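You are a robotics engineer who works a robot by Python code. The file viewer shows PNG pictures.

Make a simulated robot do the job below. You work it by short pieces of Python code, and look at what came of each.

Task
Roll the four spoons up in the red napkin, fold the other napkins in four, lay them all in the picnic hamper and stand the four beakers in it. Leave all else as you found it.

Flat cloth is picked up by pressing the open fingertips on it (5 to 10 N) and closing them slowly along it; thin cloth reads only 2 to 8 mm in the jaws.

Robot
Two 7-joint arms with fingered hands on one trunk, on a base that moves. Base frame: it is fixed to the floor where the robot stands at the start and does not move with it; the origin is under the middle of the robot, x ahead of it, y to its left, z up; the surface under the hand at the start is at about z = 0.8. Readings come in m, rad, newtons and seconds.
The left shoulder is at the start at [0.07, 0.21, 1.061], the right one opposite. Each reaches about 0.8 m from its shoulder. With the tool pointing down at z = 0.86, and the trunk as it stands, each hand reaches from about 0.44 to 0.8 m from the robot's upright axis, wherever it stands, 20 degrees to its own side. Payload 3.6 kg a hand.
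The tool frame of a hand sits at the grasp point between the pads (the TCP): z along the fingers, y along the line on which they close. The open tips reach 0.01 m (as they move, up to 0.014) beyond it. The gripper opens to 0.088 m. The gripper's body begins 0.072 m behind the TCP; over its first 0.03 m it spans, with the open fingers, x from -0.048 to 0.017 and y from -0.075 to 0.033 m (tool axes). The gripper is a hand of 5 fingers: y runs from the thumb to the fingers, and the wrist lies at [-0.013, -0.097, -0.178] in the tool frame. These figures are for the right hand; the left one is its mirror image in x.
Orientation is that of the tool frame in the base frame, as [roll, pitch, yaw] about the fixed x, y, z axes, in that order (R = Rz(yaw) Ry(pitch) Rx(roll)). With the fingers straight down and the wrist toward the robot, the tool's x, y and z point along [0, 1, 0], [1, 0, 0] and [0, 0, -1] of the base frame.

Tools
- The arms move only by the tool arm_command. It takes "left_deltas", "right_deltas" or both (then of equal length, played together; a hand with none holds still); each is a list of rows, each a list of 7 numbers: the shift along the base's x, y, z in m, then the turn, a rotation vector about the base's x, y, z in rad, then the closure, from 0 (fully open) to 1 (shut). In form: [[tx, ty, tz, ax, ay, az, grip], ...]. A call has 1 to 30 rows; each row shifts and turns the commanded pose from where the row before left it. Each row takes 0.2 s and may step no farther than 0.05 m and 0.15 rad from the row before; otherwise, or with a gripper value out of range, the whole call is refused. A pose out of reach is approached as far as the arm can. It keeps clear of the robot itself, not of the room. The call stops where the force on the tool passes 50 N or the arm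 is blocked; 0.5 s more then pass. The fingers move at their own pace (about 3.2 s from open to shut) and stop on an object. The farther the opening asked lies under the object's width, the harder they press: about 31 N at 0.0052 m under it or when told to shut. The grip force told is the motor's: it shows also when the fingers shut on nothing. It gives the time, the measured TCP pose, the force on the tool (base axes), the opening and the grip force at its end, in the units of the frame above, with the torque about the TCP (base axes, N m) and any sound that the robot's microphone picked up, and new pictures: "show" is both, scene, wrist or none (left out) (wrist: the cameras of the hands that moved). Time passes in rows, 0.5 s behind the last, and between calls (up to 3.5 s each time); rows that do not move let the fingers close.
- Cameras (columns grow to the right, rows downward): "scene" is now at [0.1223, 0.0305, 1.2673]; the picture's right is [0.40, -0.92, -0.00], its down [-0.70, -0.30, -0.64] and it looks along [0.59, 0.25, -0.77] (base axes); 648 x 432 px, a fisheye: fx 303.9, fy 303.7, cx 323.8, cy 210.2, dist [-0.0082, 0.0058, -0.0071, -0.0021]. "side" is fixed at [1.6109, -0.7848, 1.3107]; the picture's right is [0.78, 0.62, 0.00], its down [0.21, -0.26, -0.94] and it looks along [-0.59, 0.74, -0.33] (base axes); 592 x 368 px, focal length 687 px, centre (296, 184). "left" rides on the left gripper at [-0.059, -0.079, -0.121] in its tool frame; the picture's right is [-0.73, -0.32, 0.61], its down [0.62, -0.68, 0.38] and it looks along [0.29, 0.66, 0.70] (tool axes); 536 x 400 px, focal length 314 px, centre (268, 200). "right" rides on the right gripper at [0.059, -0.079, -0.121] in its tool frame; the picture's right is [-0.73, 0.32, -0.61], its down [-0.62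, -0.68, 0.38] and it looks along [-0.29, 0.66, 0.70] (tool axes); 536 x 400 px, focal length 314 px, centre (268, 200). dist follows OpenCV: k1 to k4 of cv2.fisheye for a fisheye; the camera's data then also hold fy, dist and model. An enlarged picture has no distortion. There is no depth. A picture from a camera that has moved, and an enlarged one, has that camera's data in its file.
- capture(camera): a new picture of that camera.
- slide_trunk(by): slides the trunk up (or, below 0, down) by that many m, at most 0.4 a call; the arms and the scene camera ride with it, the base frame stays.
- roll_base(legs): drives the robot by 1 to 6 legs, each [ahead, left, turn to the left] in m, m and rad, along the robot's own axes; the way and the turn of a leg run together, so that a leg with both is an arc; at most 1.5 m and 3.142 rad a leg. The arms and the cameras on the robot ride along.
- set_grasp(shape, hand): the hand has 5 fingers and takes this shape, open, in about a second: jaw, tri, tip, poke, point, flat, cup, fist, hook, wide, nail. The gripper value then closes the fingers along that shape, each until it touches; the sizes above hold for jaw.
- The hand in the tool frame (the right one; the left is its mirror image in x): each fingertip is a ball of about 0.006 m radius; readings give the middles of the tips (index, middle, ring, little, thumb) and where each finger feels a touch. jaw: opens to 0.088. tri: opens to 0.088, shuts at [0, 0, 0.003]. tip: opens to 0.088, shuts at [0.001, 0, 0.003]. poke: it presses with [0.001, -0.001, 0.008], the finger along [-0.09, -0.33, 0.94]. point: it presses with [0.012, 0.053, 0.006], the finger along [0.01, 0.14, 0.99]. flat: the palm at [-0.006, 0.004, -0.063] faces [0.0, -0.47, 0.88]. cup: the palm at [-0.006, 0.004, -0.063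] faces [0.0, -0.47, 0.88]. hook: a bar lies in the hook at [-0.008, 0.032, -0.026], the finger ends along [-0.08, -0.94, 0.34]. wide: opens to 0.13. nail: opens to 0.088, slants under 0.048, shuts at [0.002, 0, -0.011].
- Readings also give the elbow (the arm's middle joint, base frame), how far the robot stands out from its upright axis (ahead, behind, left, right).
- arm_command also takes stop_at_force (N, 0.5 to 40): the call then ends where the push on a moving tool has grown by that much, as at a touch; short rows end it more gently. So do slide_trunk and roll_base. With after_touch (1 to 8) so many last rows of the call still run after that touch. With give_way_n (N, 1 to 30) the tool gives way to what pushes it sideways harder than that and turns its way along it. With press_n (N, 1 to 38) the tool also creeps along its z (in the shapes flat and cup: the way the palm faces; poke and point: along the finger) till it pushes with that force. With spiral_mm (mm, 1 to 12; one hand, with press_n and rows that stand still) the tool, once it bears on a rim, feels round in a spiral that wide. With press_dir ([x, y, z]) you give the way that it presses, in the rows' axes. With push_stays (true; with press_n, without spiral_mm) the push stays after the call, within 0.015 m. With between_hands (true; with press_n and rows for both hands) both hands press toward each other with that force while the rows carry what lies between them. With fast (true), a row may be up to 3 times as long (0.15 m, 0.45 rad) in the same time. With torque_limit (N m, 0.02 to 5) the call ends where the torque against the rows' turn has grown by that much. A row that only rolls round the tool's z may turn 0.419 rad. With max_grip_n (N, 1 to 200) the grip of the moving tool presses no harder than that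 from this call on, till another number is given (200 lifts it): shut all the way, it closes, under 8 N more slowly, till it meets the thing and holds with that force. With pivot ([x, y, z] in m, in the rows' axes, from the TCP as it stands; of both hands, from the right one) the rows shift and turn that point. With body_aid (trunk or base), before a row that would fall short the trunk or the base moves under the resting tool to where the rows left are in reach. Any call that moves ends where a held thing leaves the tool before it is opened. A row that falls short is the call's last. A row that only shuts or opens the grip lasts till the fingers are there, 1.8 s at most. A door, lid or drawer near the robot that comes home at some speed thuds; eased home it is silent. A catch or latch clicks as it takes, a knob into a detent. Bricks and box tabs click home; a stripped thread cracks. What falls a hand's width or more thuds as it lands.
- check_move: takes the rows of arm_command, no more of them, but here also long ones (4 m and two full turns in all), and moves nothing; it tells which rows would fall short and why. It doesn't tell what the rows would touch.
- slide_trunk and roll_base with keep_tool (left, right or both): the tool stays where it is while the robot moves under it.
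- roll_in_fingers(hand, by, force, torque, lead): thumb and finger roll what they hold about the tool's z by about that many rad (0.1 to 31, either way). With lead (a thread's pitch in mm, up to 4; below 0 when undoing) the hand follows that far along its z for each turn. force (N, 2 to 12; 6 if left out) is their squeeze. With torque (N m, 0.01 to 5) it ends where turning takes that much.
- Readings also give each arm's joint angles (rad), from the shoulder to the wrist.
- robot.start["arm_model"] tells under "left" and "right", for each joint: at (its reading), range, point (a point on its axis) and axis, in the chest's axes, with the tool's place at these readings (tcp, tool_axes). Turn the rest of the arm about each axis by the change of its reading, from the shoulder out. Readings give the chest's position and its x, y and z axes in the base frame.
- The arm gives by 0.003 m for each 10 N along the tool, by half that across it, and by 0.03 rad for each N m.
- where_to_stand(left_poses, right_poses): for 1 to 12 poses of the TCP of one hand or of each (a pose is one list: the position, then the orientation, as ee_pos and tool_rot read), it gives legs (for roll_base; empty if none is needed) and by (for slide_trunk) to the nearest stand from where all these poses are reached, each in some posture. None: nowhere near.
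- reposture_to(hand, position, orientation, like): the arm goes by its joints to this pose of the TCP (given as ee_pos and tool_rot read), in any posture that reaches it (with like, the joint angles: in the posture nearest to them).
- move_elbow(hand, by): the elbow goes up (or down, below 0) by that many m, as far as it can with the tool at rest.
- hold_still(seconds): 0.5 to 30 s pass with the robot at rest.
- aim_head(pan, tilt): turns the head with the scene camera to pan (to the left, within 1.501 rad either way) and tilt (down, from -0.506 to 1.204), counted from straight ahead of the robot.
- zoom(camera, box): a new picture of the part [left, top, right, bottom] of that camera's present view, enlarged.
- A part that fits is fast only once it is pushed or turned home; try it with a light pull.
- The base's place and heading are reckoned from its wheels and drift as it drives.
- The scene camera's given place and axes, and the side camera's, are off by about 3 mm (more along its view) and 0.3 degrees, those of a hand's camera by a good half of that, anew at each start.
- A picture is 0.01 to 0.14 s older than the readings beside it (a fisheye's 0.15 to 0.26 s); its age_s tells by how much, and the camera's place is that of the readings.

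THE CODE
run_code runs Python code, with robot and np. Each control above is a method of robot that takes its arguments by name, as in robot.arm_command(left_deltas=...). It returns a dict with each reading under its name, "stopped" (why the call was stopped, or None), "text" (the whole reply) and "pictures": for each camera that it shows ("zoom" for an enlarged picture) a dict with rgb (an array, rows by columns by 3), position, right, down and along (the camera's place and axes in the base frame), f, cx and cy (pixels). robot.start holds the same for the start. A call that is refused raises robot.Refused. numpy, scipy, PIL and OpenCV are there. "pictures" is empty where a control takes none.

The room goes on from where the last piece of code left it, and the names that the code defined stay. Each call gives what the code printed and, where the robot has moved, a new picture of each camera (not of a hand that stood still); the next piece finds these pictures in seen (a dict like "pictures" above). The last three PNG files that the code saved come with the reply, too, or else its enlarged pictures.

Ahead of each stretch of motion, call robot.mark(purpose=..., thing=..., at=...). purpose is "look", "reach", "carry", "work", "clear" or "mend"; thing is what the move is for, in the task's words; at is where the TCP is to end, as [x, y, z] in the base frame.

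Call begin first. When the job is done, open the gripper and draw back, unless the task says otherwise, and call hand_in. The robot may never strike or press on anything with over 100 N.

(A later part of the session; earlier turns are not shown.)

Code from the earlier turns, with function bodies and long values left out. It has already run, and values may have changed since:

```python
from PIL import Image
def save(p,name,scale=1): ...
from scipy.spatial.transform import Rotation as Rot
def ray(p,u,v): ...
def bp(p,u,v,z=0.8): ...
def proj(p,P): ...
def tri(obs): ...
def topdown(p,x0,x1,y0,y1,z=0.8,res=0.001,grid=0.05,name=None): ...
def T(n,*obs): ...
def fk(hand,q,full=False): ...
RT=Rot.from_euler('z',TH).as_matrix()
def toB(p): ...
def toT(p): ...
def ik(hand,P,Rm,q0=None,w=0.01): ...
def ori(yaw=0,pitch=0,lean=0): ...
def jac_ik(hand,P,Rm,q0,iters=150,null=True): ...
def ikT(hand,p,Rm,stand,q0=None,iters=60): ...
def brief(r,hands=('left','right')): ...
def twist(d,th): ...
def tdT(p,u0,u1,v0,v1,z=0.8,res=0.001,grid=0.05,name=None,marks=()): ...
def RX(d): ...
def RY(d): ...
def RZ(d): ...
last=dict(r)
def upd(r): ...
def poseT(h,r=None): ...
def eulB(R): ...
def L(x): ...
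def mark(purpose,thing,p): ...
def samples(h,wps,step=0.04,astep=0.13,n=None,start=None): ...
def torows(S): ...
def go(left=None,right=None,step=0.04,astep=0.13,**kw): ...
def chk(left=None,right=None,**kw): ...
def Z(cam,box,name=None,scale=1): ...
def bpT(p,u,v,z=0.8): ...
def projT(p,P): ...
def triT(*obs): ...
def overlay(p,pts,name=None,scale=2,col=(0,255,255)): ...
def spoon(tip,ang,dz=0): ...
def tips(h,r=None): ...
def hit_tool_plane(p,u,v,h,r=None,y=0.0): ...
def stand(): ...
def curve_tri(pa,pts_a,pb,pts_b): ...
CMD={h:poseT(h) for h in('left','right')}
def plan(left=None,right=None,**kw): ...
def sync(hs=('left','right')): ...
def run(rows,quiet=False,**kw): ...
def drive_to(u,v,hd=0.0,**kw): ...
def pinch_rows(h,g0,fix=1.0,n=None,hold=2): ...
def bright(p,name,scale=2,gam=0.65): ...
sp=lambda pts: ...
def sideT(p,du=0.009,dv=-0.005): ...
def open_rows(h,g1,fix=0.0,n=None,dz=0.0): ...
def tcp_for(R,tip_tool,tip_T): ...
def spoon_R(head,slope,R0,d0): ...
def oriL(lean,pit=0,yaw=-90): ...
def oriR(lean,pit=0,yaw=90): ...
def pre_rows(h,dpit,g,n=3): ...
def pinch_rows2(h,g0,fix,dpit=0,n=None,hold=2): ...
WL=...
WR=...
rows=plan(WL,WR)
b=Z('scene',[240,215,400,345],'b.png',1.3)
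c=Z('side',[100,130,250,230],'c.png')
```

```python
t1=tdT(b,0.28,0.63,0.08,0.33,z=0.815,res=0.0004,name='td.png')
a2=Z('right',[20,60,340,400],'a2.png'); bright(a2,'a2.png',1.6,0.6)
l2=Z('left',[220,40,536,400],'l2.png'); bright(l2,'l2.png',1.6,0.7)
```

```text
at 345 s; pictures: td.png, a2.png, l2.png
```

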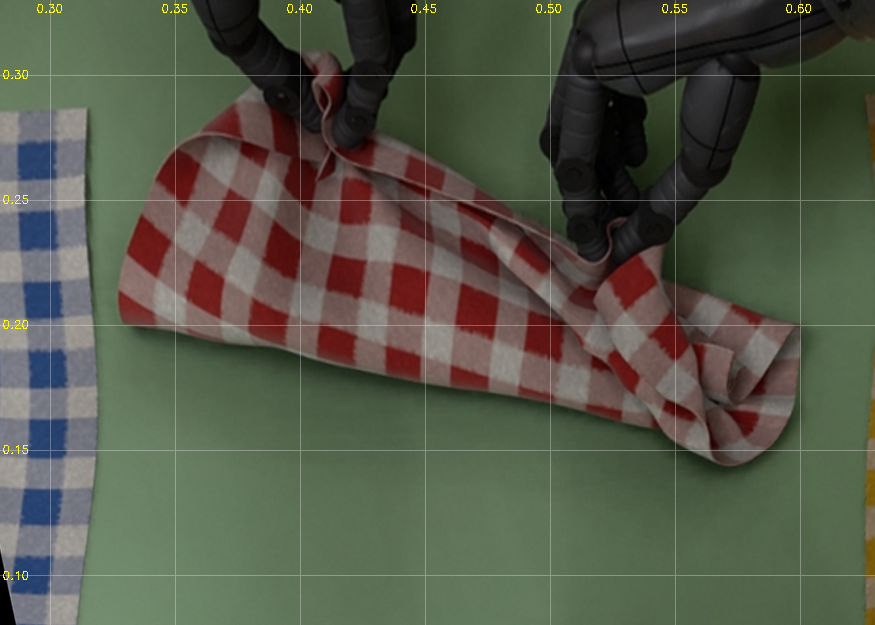

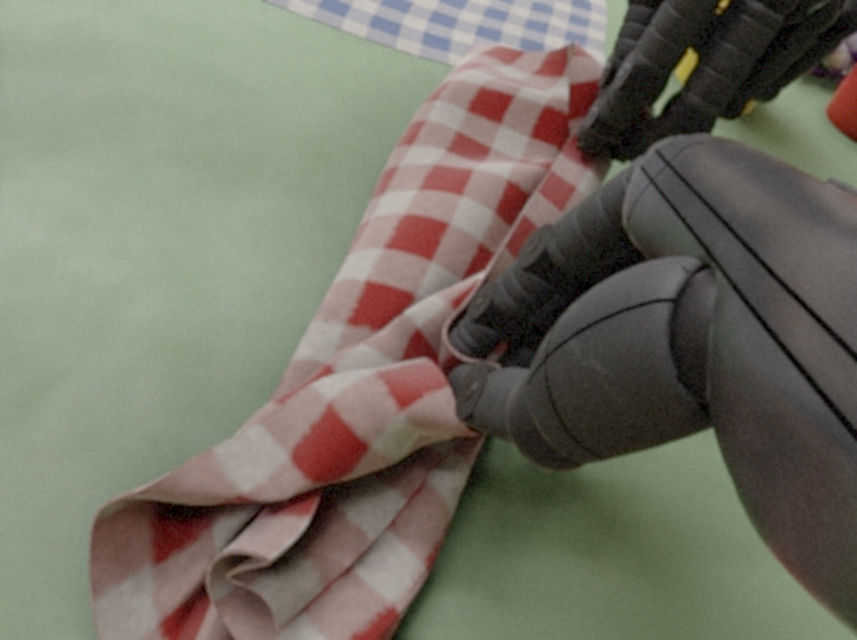

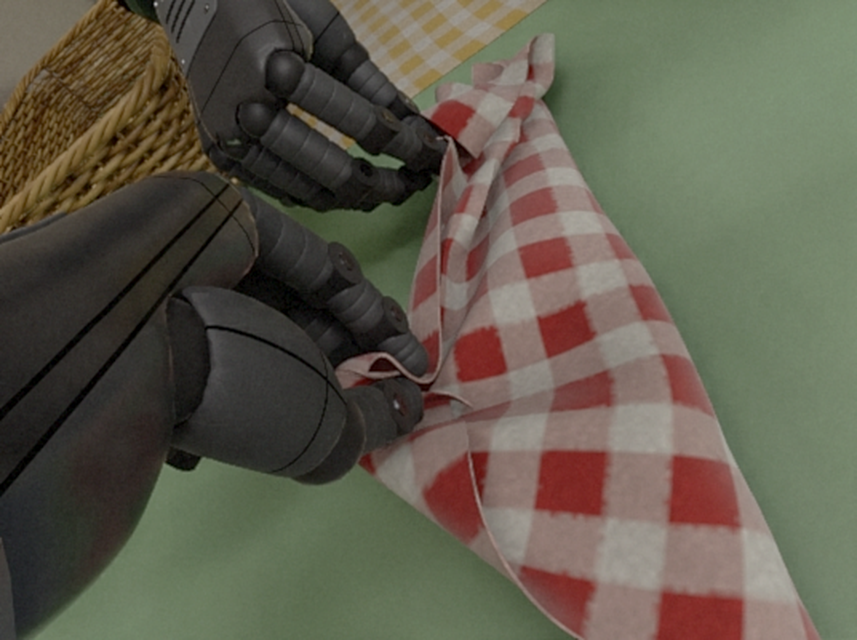

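```python
WL=[([0.412,0.270,0.834],oriL(-9,4,-88),1.0,5)]
WR=[([0.522,0.234,0.828],oriR(-30,8,76),1.0,5)]
mark('work','red napkin',WL[-1][0])
r=go(left=WL,right=WR)
b=Z('scene',[240,215,400,345],'b.png',1.3)
c=Z('side',[110,140,250,230],'c.png'); bright(c,'c.png',1.5,0.7)
```

```text
t 347.4 stopped None base [0.6412, -0.3932, 1.667] chest z 1.2132
  left T [0.4122 0.2713 0.8304] F [0.8, 0.8, 3.3] w 0.0051 g 8.7 q [1.452, 0.271, -2.243, 0.906, -0.267, 0.86, 1.62] elb [0.2  0.08 1.16]
  right T [0.5221 0.2339 0.8232] F [0.6, 1.3, -0.8] w 0.0005 g 3.9 q [0.97, 0.316, -1.147, 0.857, 1.817, -1.288, -0.852] elb [0.75 0.04 1.05]
  > left joints allow a turn about the tool's z of: [0.349, -0.698]
  > right joints allow a turn about the tool's z of: [2.443, -0.175]
at 347 s; pictures: scene, right, left, side, b.png, c.png
```

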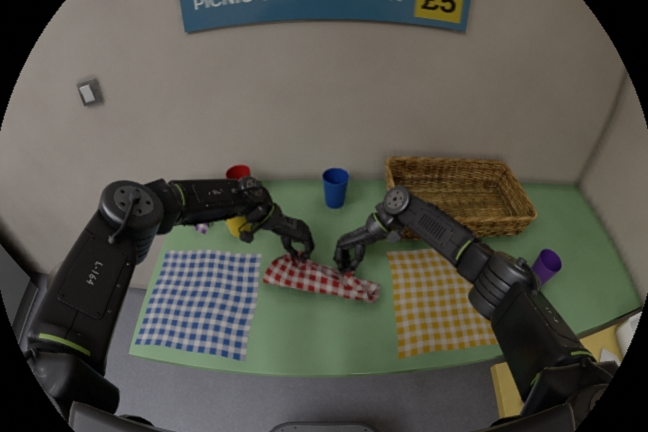

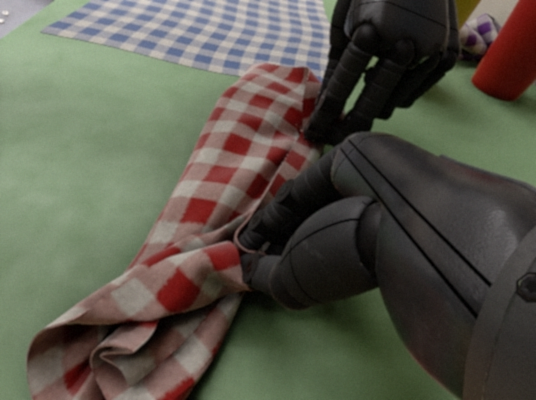

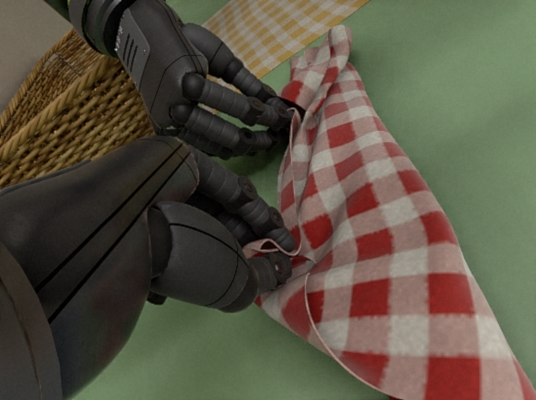

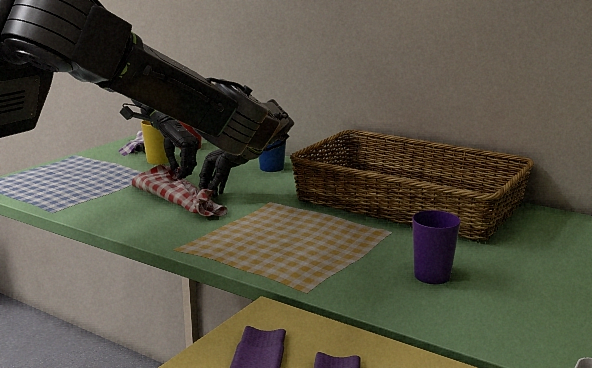

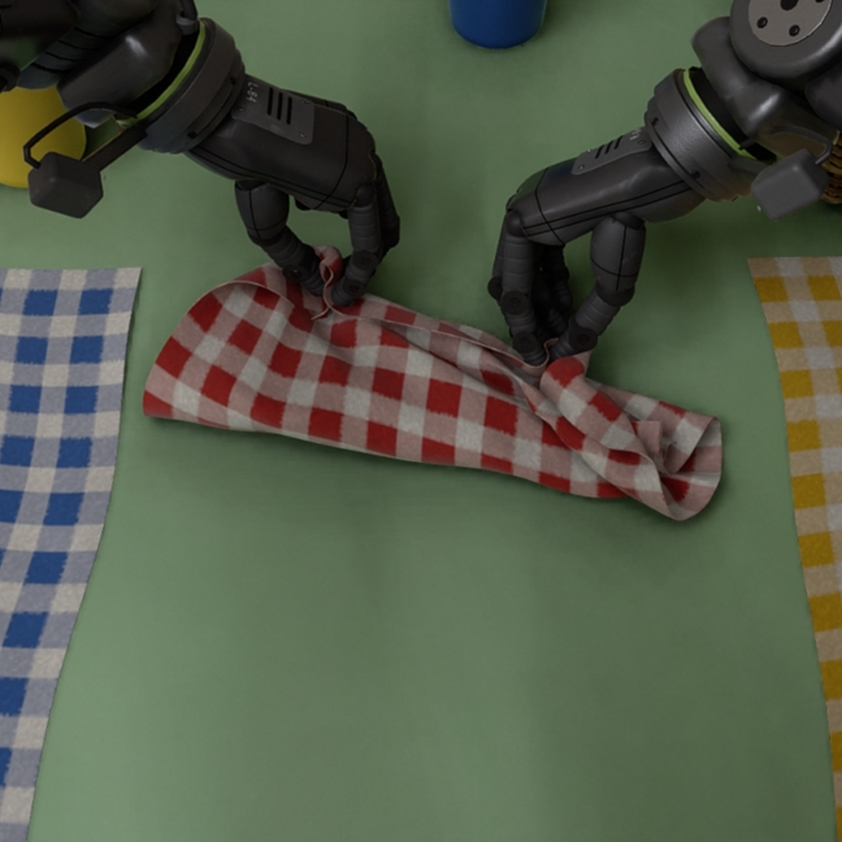

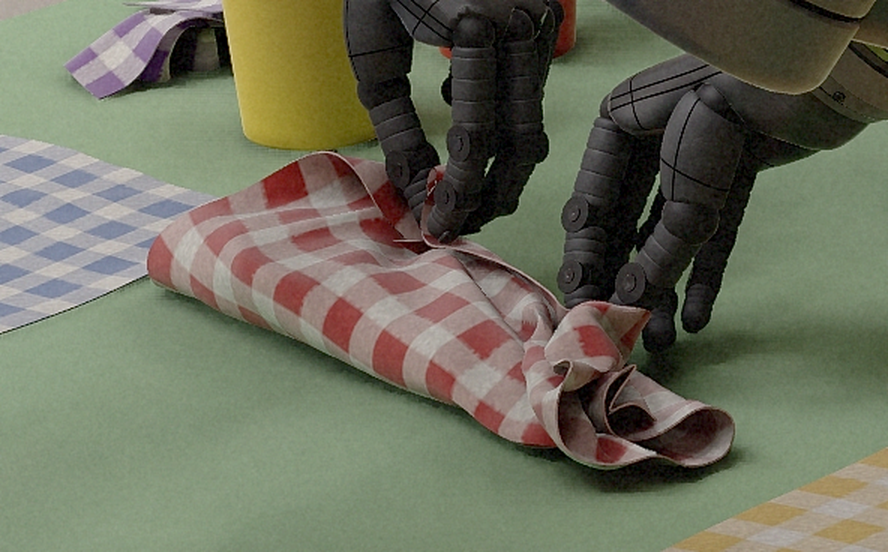

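```python
pl,Rl=CMD['left']; pr,Rr=CMD['right']
mark('clear','red napkin',pl+[0,0,0.05])
r=go(left=[(pl+[-0.004,0,0.003],None,0.78,4),(pl+[-0.009,0.003,0.016],None,0.6,3),(pl+[-0.014,0.006,0.05],oriL(-3,4,-84),0.55,3)],
     right=[(pr+[0.004,0,0.003],None,0.78,4),(pr+[0.009,0.006,0.016],None,0.6,3),(pr+[0.016,0.014,0.052],oriR(-15,6,74),0.55,3)])
b=Z('scene',[240,215,400,345],'b.png',1.3)
c=Z('side',[110,140,250,230],'c.png'); bright(c,'c.png',1.5,0.7)
```

```text
t 350.3 stopped None base [0.6412, -0.3932, 1.667] chest z 1.2125
  left T [0.3977 0.2772 0.8803] F [0.5, 1.7, 3.7] w 0.0386 g 0.1 q [1.634, 0.4, -2.285, 1.201, -0.307, 0.67, 1.703] elb [0.16 0.07 1.21]
  right T [0.5381 0.2475 0.8757] F [0.3, 0.3, -1.3] w 0.0386 g 0.1 q [1.049, 0.538, -1.241, 1.272, 1.756, -1.089, -0.698] elb [0.81 0.03 1.08]
  > left joints allow a turn about the tool's z of: [0.698, -0.524]
  > right joints allow a turn about the tool's z of: [2.793, -0.524]
at 350 s; pictures: scene, right, left, side, b.png, c.png
```

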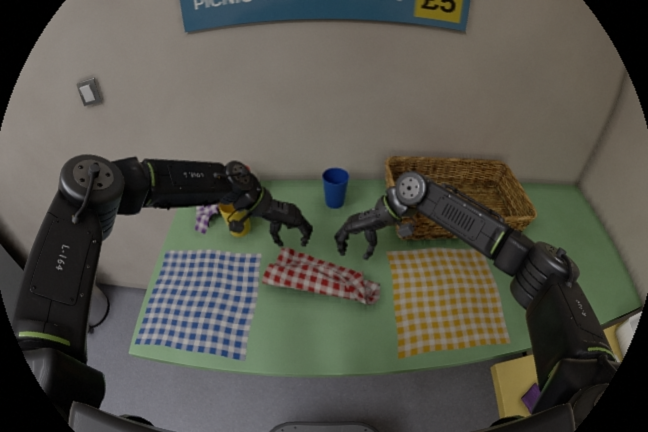

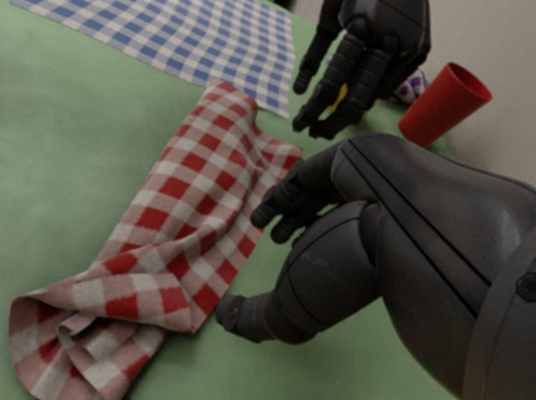

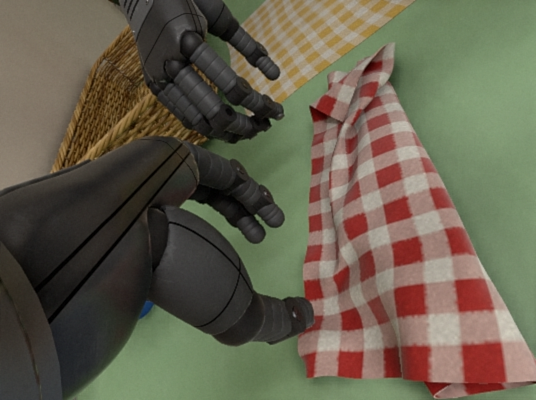

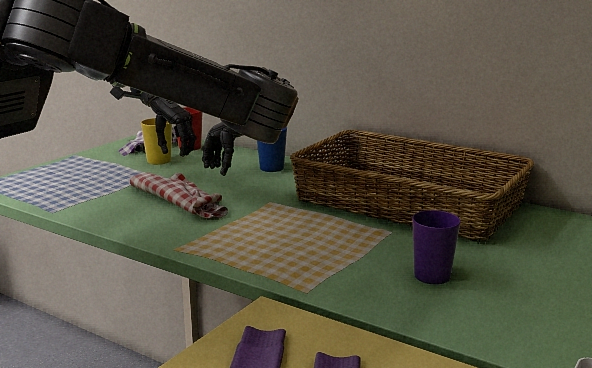

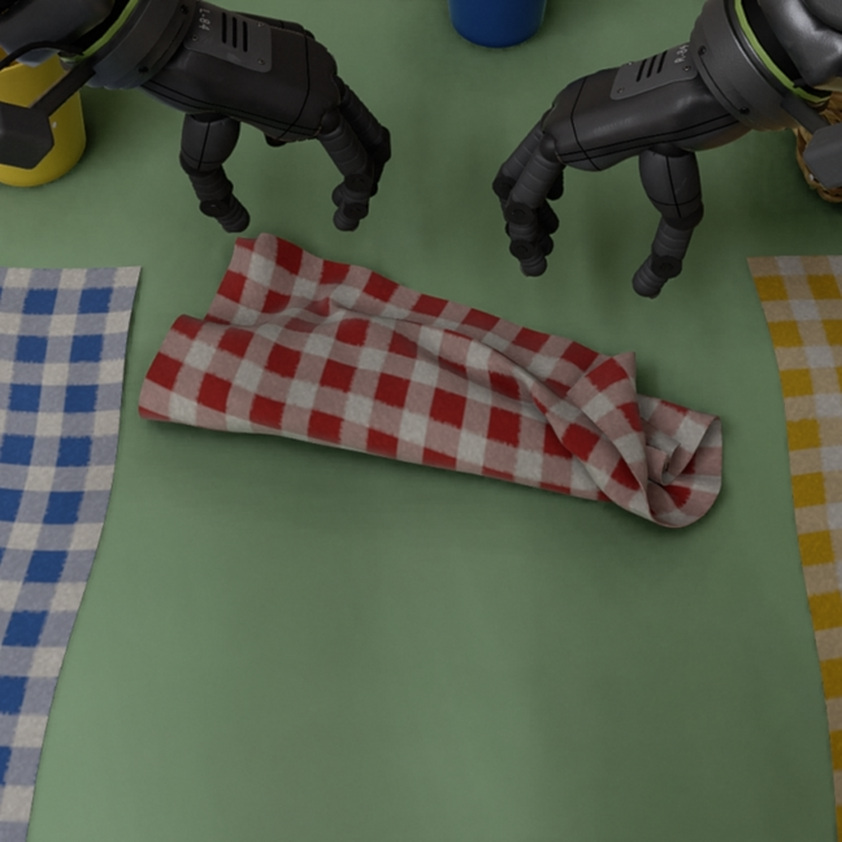

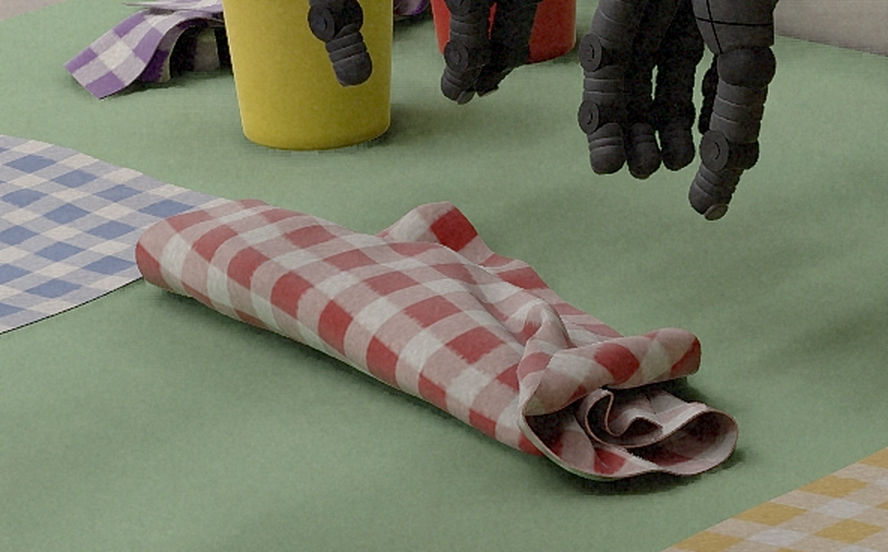

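```python
l=robot.capture(camera='left')['pictures']['left']; a=robot.capture(camera='right')['pictures']['right']
t1=tdT(b,0.30,0.63,0.12,0.33,z=0.812,res=0.0004); t2=tdT(l,0.30,0.63,0.12,0.33,z=0.812,res=0.0004); t3=tdT(a,0.30,0.63,0.12,0.33,z=0.812,res=0.0004)
Image.fromarray(np.vstack([t1,t2,t3])).save('td.png')
l2=Z('left',[270,30,536,400],'l2.png'); bright(l2,'l2.png',1.8,0.8)
c2=Z('side',[185,190,235,225],'c2.png'); bright(c2,'c2.png',1.3,0.6)
```

```text
at 350 s; pictures: td.png, l2.png, c2.png
```

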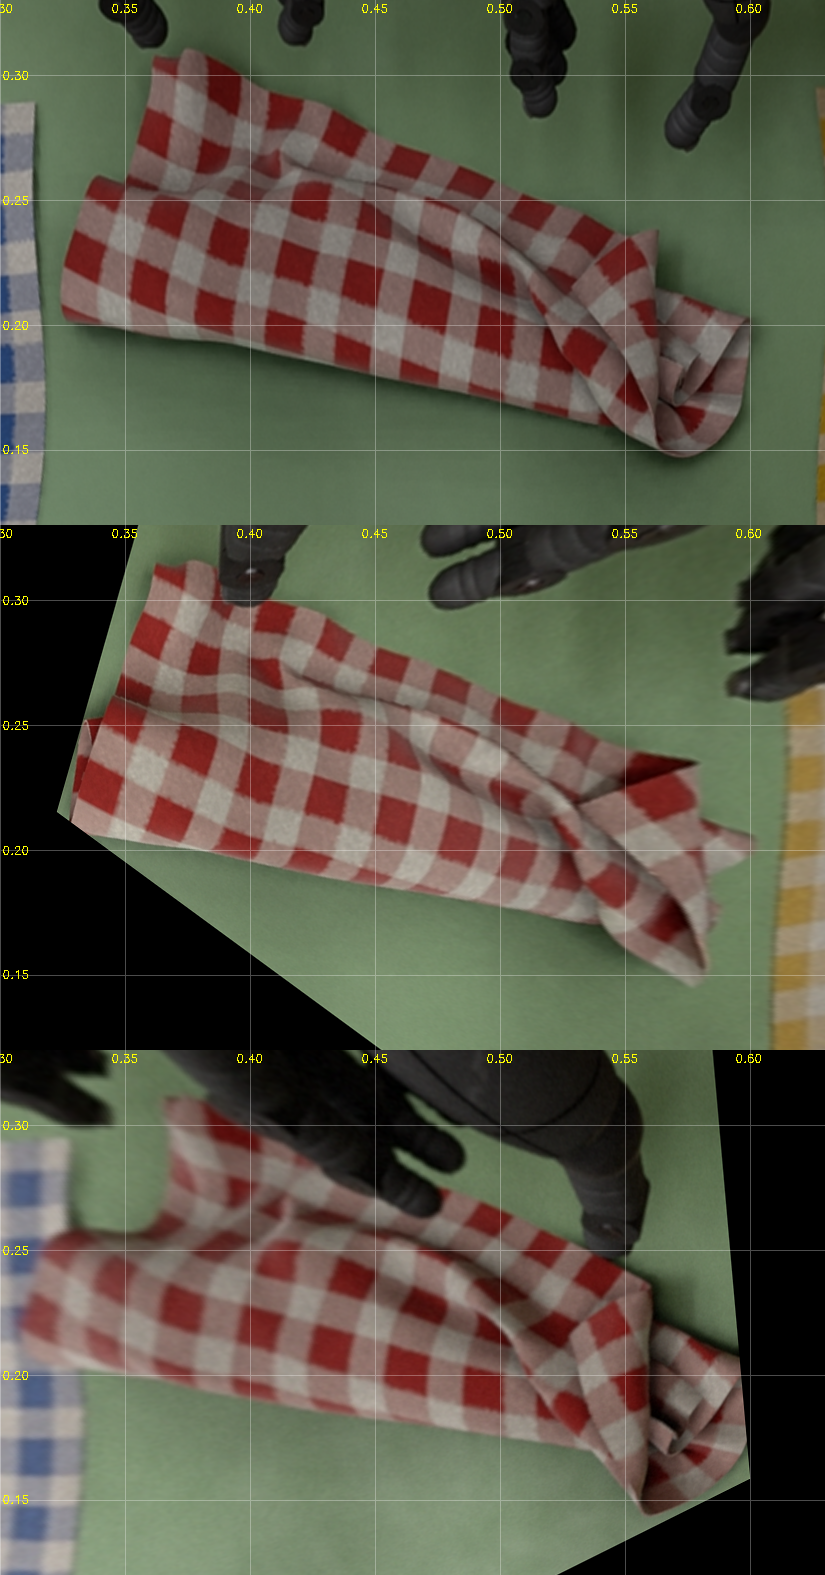

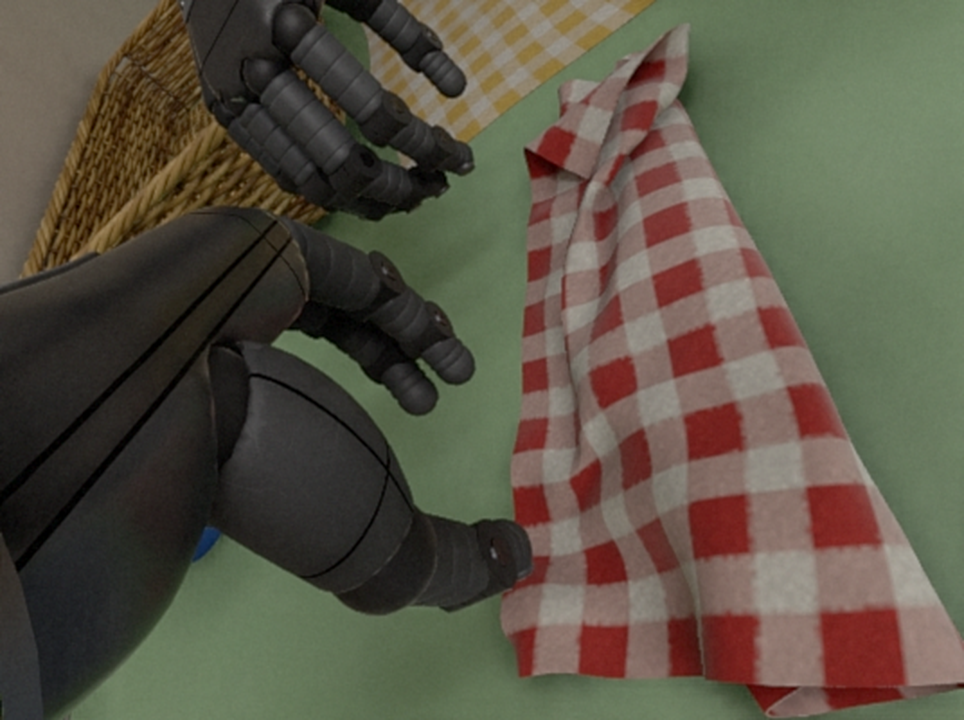

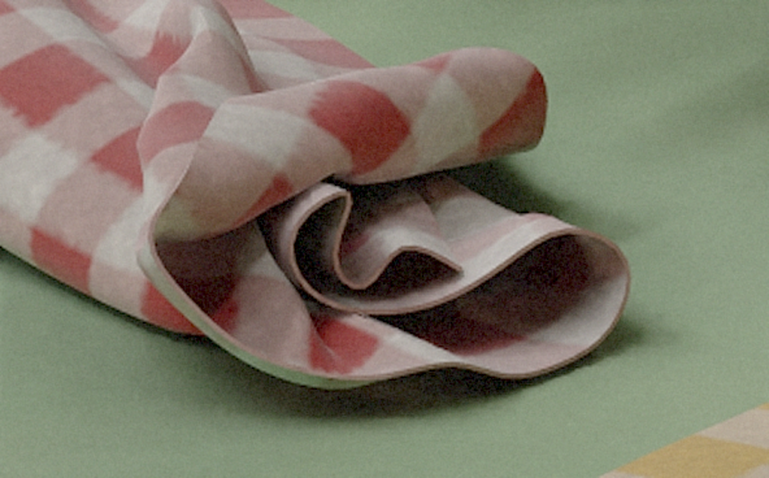

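```python
def oriA(yaw,pit,lean): return RZ(yaw)@RX(pit)@RY(lean)@ori(0,0)
GL=np.array([0.388,0.223,0.8155]); GRr=np.array([0.517,0.198,0.8125])
RL=oriA(-10,3,-10); RR=oriA(-8,3,8)
print(RL[:,2],RR[:,2])
WL=[(GL+[-0.005,0.02,0.06],oriA(-35,0,-8),0.25,7),(GL+[0,0,0.035],RL,0.1,5),(GL,RL,0.1,4)]
WR=[(GRr+[0.015,0.02,0.06],oriA(20,0,6),0.3,7),(GRr+[0,0,0.035],RR,0.22,5),(GRr,RR,0.22,4)]
WL2=[(GL+[0,-0.015,0.055],oriA(-6,-25,-10),0.1,6),(GL+[0,0.025,0.016],oriA(-3,-35,-10),0.1,6),(GL+[0,0.13,0.002],oriA(0,0,-10),0.1,8)]
WR2=[(GRr+[0,-0.005,0.055],oriA(-5,-25,8),0.22,6),(GRr+[0,0.042,0.01],oriA(-2,-35,8),0.22,6),(GRr+[0,0.155,0.002],oriA(2,0,8),0.22,8)]
rows=plan(WL,WR); print(robot.check_move(**rows)['text'])
rows=plan([(w[0],w[1],w[2],2) for w in WL+WL2],[(w[0],w[1],w[2],2) for w in WR+WR2]); print(len(rows['left_deltas'])); print(robot.check_move(**{k:v[:30] for k,v in rows.items()})['text'])
```

```text
[ 0.18    0.0206 -0.9835] [-0.1306  0.0707 -0.9889]
left hand would fall short: row 6, 7, 8, 9, 10, 11, 12 (row 6: joint 3 at its end (1 is at the shoulder); short by 0.004 m and 0.087 rad; another posture of the arm reaches the last pose; with body_aid the robot looks for a place from which the rows are in reach)
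left fingertips at the last pose, as now bent (base frame): [[0.522, 0.132, 0.812], [0.507, 0.133, 0.809], [0.482, 0.102, 0.853], [0.472, 0.102, 0.858], [0.51, 0.082, 0.808]]
right fingertips at the last pose, as now bent (base frame): [[0.639, 0.119, 0.807], [0.654, 0.118, 0.805], [0.667, 0.118, 0.806], [0.682, 0.118, 0.814], [0.642, 0.068, 0.805]]
24
left hand would fall short: row 6, 7, 8, 9, 10, 11 (row 6: joint 3, 7 at its end (1 is at the shoulder); short by 0.006 m and 0.14 rad; another posture of the arm reaches the last pose; with body_aid the robot looks for a place from which the rows are in reach)
left fingertips at the last pose, as now bent (base frame): [[0.506, 0.262, 0.812], [0.491, 0.261, 0.81], [0.472, 0.228, 0.856], [0.462, 0.227, 0.86], [0.502, 0.211, 0.811]]
right fingertips at the last pose, as now bent (base frame): [[0.621, 0.272, 0.808], [0.635, 0.274, 0.805], [0.648, 0.276, 0.806], [0.662, 0.279, 0.814], [0.632, 0.222, 0.808]]
at 350 s; pictures: scene, side
```

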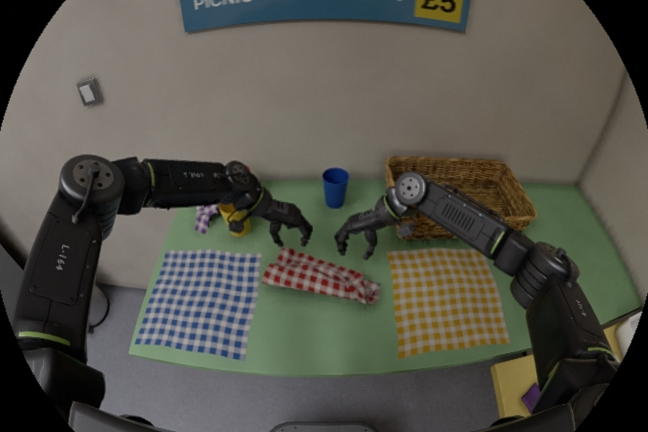

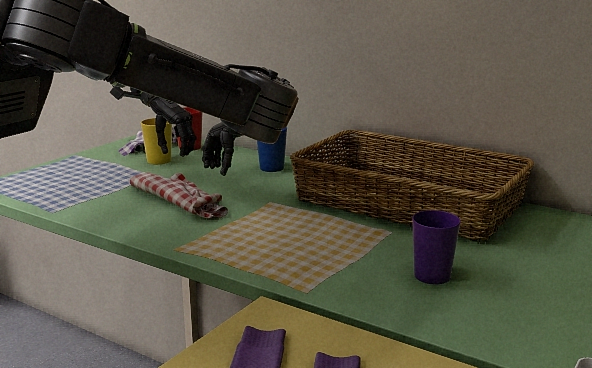

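```python
def jpath(h,q0,q1,n=10):
    ur,vr,hd,zc=stand(); Rc=Rot.from_euler('z',90+hd,degrees=True).as_matrix(); out=[]
    for s in np.linspace(0,1,n+1):
        f=fk(h,q0+(q1-q0)*s,True); out.append(np.r_[Rc@f[0]+[ur,vr,zc],Rc@f[1][:,2],Rc@f[2][3]+[ur,vr,zc]])
    return np.round(np.array(out),3)
ql=np.array(last['left_joint angles'])
HLp=GL+[0,0.003,0.06]
for q0 in (np.array([1.4,0.45,-1.95,1.7,0.7,-0.95,1.3]),ql):
    q1=ikT('left',HLp,RL,stand(),q0); print(q1); print(jpath('left',ql,q1[0]))
```

```text
(array([ 1.3241,  0.7285, -1.8332,  1.9256,  0.5171, -0.883 ,  1.5191]), np.float64(0.0), np.float64(0.0), np.float64(0.53), array([0.0741, 0.0228, 1.1452]))
[[ 0.396  0.278  0.884  0.064 -0.038 -0.997  0.158  0.077  1.212]
 [ 0.42   0.28   0.885  0.172  0.002 -0.985  0.149  0.073  1.204]
 [ 0.436  0.283  0.888  0.254  0.044 -0.966  0.141  0.07   1.196]
 [ 0.447  0.287  0.892  0.311  0.085 -0.946  0.132  0.065  1.189]
 [ 0.451  0.289  0.895  0.343  0.121 -0.932  0.123  0.06   1.181]
 [ 0.449  0.289  0.895  0.352  0.146 -0.924  0.115  0.055  1.174]
 [ 0.443  0.285  0.894  0.343  0.158 -0.926  0.107  0.05   1.168]
 [ 0.433  0.278  0.891  0.317  0.152 -0.936  0.098  0.044  1.161]
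 [ 0.42   0.266  0.886  0.28   0.128 -0.952  0.09   0.037  1.156]
 [ 0.405  0.248  0.881  0.233  0.083 -0.969  0.082  0.03   1.15 ]
 [ 0.388  0.226  0.876  0.18   0.021 -0.983  0.074  0.023  1.145]]
(array([ 1.4338,  0.7   , -1.9705,  1.9257,  0.5078, -0.838 ,  1.6246]), np.float64(0.0), np.float64(0.0), np.float64(0.58), array([0.0802, 0.0326, 1.1674]))
[[ 0.396  0.278  0.884  0.064 -0.038 -0.997  0.158  0.077  1.212]
 [ 0.417  0.28   0.886  0.161 -0.002 -0.987  0.15   0.074  1.207]
 [ 0.432  0.283  0.889  0.236  0.034 -0.971  0.142  0.07   1.202]
 [ 0.441  0.286  0.892  0.289  0.069 -0.955  0.134  0.067  1.197]
 [ 0.445  0.288  0.895  0.32   0.1   -0.942  0.126  0.063  1.192]
 [ 0.444  0.287  0.895  0.332  0.122 -0.935  0.118  0.058  1.188]
 [ 0.438  0.283  0.894  0.326  0.133 -0.936  0.11   0.054  1.183]
 [ 0.429  0.276  0.891  0.306  0.13  -0.943  0.103  0.049  1.179]
 [ 0.418  0.264  0.886  0.273  0.11  -0.956  0.095  0.044  1.175]
 [ 0.404  0.247  0.881  0.231  0.074 -0.97   0.088  0.038  1.171]
 [ 0.388  0.226  0.876  0.18   0.021 -0.983  0.08   0.033  1.167]]
at 350 s; pictures: none, as the robot has not moved
```

```python
mark('reach','red napkin',GRr)
r=go(right=[(GRr+[0.018,0.02,0.06],oriA(20,0,6),0.35,7),(GRr+[0,0,0.04],RR,0.25,4)],quiet=True)
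mark('reach','red napkin',GL)
r=upd(robot.reposture_to(hand='left',position=L(toB(GL+[0,0.003,0.055])),orientation=eulB(RL),like=[1.38,0.71,-1.9,1.92,0.51,-0.86,1.57])); sync(); brief(r)
rows=plan([(GL,RL,0.1,4)]+[(w[0],w[1],w[2],3) for w in WL2],[(GRr,RR,0.22,4)]+[(w[0],w[1],w[2],3) for w in WR2]); print(robot.check_move(**rows)['text'])
```

```text
t 355.4 stopped None base [0.6412, -0.3932, 1.667] chest z 1.2131
  left T [0.3883 0.2258 0.8704] F [0.6, 0.5, 0.9] w 0.0386 g 0.0 q [1.312, 0.728, -1.831, 1.916, 0.508, -0.878, 1.522] elb [0.08 0.02 1.14]
  right T [0.5172 0.1972 0.8488] F [0.0, 0.1, -1.3] w 0.0656 g 0.1 q [0.766, 0.545, -1.297, 1.946, 0.208, -1.414, 1.497] elb [ 0.81 -0.02  1.02]
every row is in reach
left fingertips at the last pose, as now bent (base frame): [[0.506, 0.262, 0.816], [0.491, 0.261, 0.813], [0.472, 0.228, 0.859], [0.462, 0.226, 0.864], [0.503, 0.211, 0.814]]
right fingertips at the last pose, as now bent (base frame): [[0.619, 0.286, 0.812], [0.633, 0.287, 0.809], [0.647, 0.29, 0.811], [0.661, 0.293, 0.821], [0.633, 0.209, 0.811]]
at 355 s; pictures: scene, right, left, side
```

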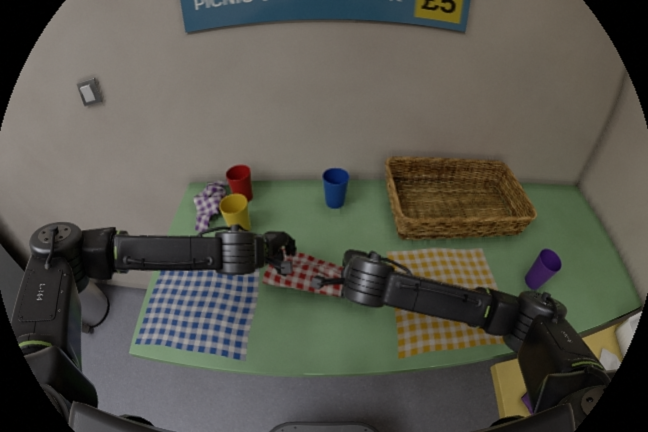

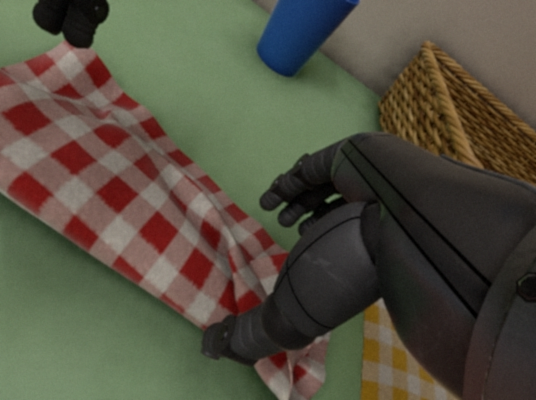

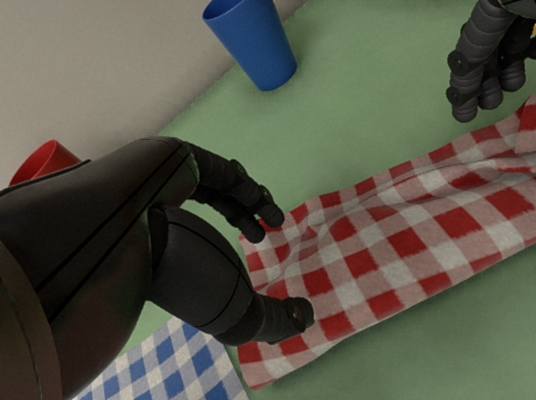

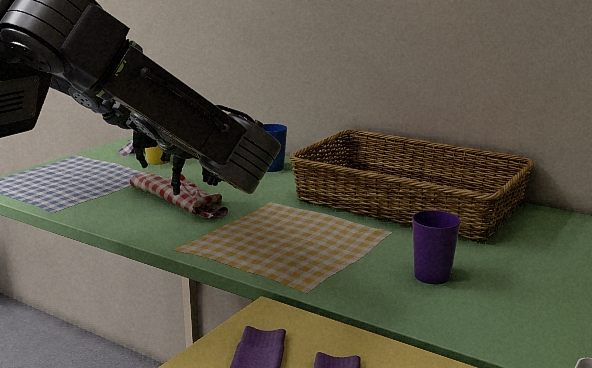

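```python
mark('reach','red napkin',GL)
RR=oriA(-4,2,8)
r=go(left=[(GL+[0,0.001,0.028],RL,0.1,7),(GL,RL,0.1,4)],right=[(GRr+[0,0,0.025],RR,0.22,7),(GRr,RR,0.22,4)],max_grip_n=6)
r=go(left=[(None,None,1.0,10),(None,None,1.0,4)],right=[(None,None,1.0,10),(None,None,1.0,4)],max_grip_n=6)
print(tips('left')); print(tips('right'))
bright(robot.capture(camera='left')['pictures']['left'],'l.png',1.6); bright(robot.capture(camera='right')['pictures']['right'],'a.png',1.6)
c=Z('side',[110,140,250,230],'c.png'); bright(c,'c.png',1.5,0.7)
```

```text
t 358.0 stopped None base [0.6412, -0.3932, 1.667] chest z 1.2131
  left T [0.3875 0.2225 0.8161] F [0.8, -0.3, 0.6] w 0.0797 g 0.0 q [1.176, 0.691, -1.824, 1.81, 0.361, -0.815, 1.564] elb [0.08 0.01 1.11]
  right T [0.5169 0.1975 0.8122] F [0.0, 0.0, -0.9] w 0.0678 g 0.0 q [0.724, 0.546, -1.323, 1.859, 0.178, -1.272, 1.456] elb [ 0.81 -0.03  1.01]
  > left joints allow a turn about the tool's z of: [2.618, -2.443]
  > right joints allow a turn about the tool's z of: [0.175, -1.047]
t 363.5 stopped None base [0.6412, -0.3932, 1.667] chest z 1.2131
  left T [0.3874 0.2225 0.8161] F [0.2, 0.1, 1.2] w 0.0335 g 3.1 q [1.175, 0.691, -1.824, 1.81, 0.36, -0.815, 1.566] elb [0.08 0.01 1.11]
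  right T [0.517  0.1974 0.8127] F [0.1, -0.4, 0.8] w 0.0278 g 6.2 q [0.724, 0.546, -1.323, 1.861, 0.178, -1.274, 1.456] elb [ 0.81 -0.03  1.01]
  > left_touch: [-, -, -, -, [-0.0021, -0.0158, 0.0008]]
  > left joints allow a turn about the tool's z of: [2.618, -2.443]
  > right joints allow a turn about the tool's z of: [0.175, -1.047]
[[0.399  0.2462 0.8145]
 [0.3848 0.2447 0.8135]
 [0.3567 0.2205 0.863 ]
 [0.3464 0.2204 0.8657]
 [0.384  0.2007 0.8123]]
[[0.5129 0.2154 0.8109]
 [0.5271 0.2174 0.8109]
 [0.5404 0.2122 0.8092]
 [0.5549 0.2127 0.8184]
 [0.5154 0.1806 0.8101]]
at 364 s; pictures: scene, right, left, side, l.png, a.png, c.png
```

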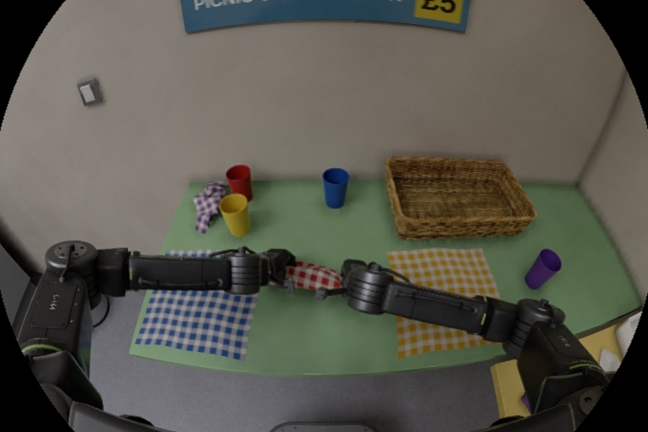

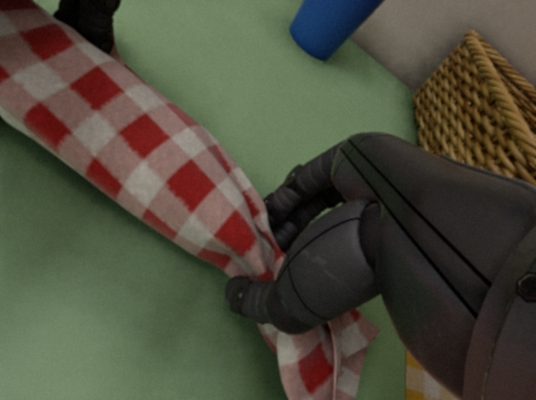

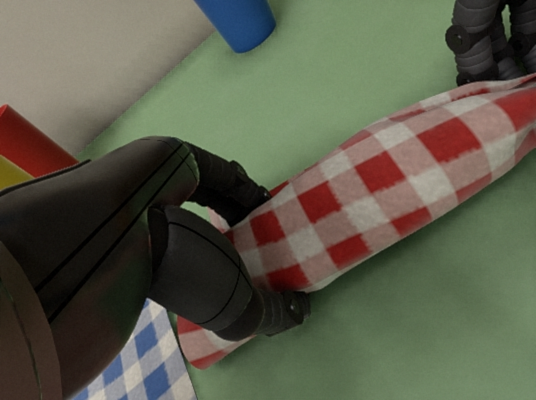

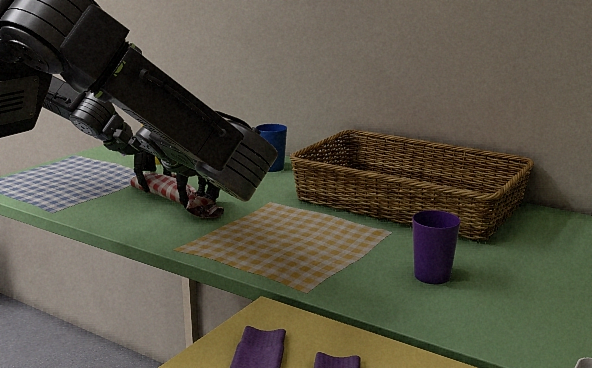

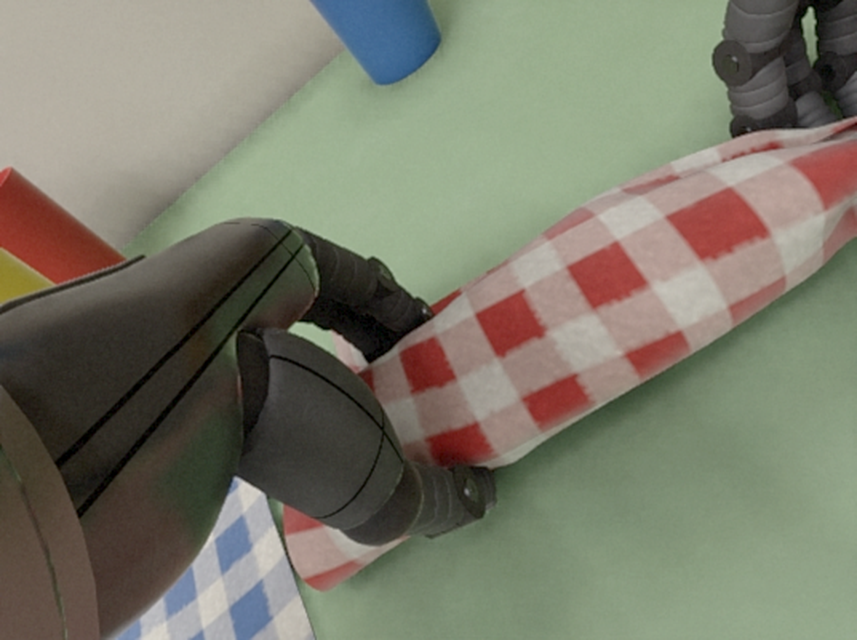

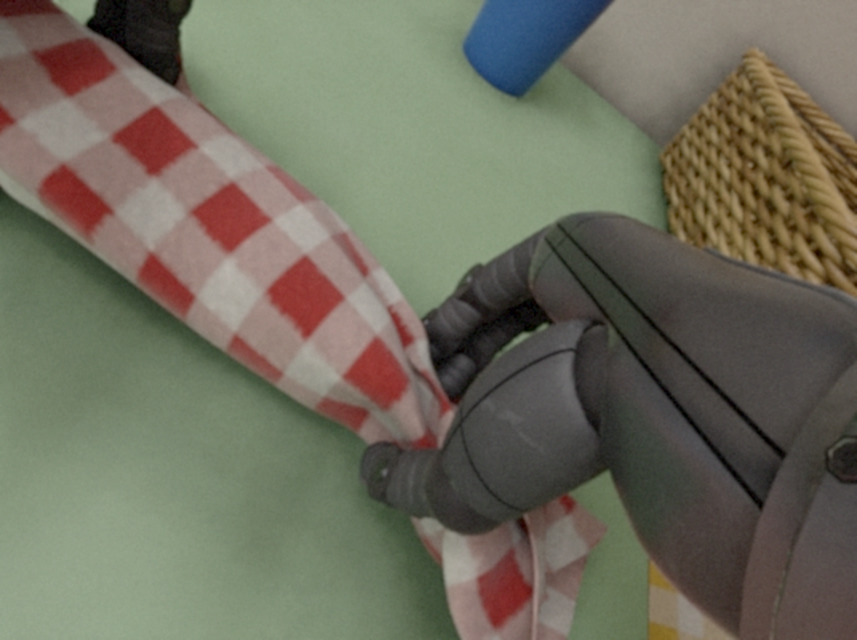

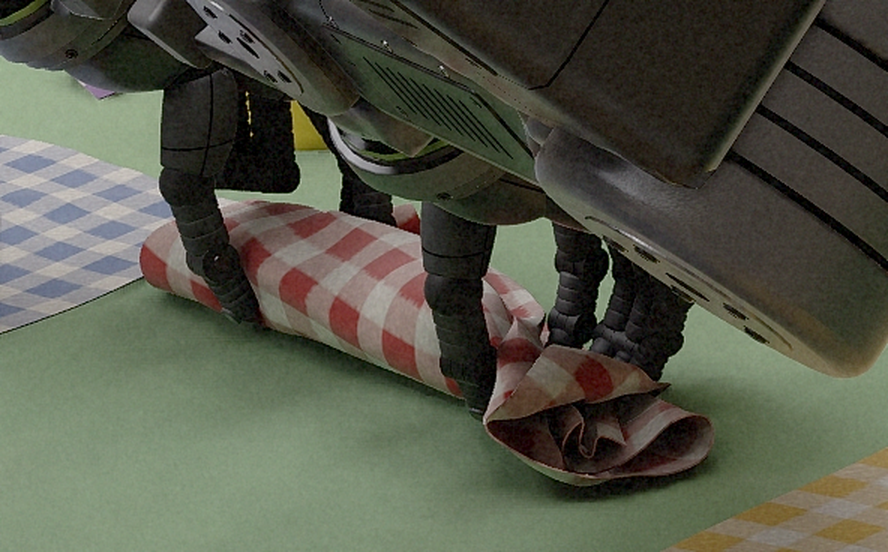

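```python
mark('work','red napkin',GL+[0,-0.01,0.045])
WL=[(GL+[0,-0.002,0.018],oriA(-9,-2,-10),1.0,4),(GL+[0,-0.012,0.046],oriA(-6,-28,-10),1.0,7)]
WR=[(GRr+[0,0.0,0.018],oriA(-3,-3,8),1.0,4),(GRr+[0.001,-0.003,0.046],oriA(0,-28,8),1.0,7)]
r=go(left=WL,right=WR)
print(tips('left')); print(tips('right'))
bright(robot.capture(camera='left')['pictures']['left'],'l.png',1.6)
b=Z('scene',[240,215,400,345],'b.png',1.3)
c=Z('side',[110,130,250,230],'c.png'); bright(c,'c.png',1.5,0.7)
```

```text
t 366.4 stopped None base [0.6412, -0.3932, 1.667] chest z 1.213
  left T [0.3879 0.2108 0.862 ] F [0.0, -0.5, -0.5] w 0.0103 g 5.6 q [1.422, 0.562, -1.845, 1.597, 1.36, -1.016, 1.093] elb [0.12 0.05 1.16]
  right T [0.5179 0.1945 0.8579] F [0.6, 1.2, -1.5] w 0.0111 g 6.5 q [1.079, 0.51, -1.398, 1.641, 1.045, -1.351, 1.199] elb [0.8  0.03 1.08]
  > left joints allow a turn about the tool's z of: [1.571, -1.396]
  > right joints allow a turn about the tool's z of: [1.222, -1.745]
[[0.3958 0.2176 0.8566]
 [0.3825 0.2174 0.8557]
 [0.3603 0.2334 0.9091]
 [0.349  0.2348 0.9115]
 [0.3896 0.2069 0.864 ]]
[[0.5132 0.2017 0.8522]
 [0.5258 0.2031 0.8488]
 [0.5408 0.1988 0.8521]
 [0.5547 0.2044 0.8581]
 [0.5181 0.1907 0.8601]]
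at 367 s; pictures: scene, right, left, side, l.png, b.png, c.png
```

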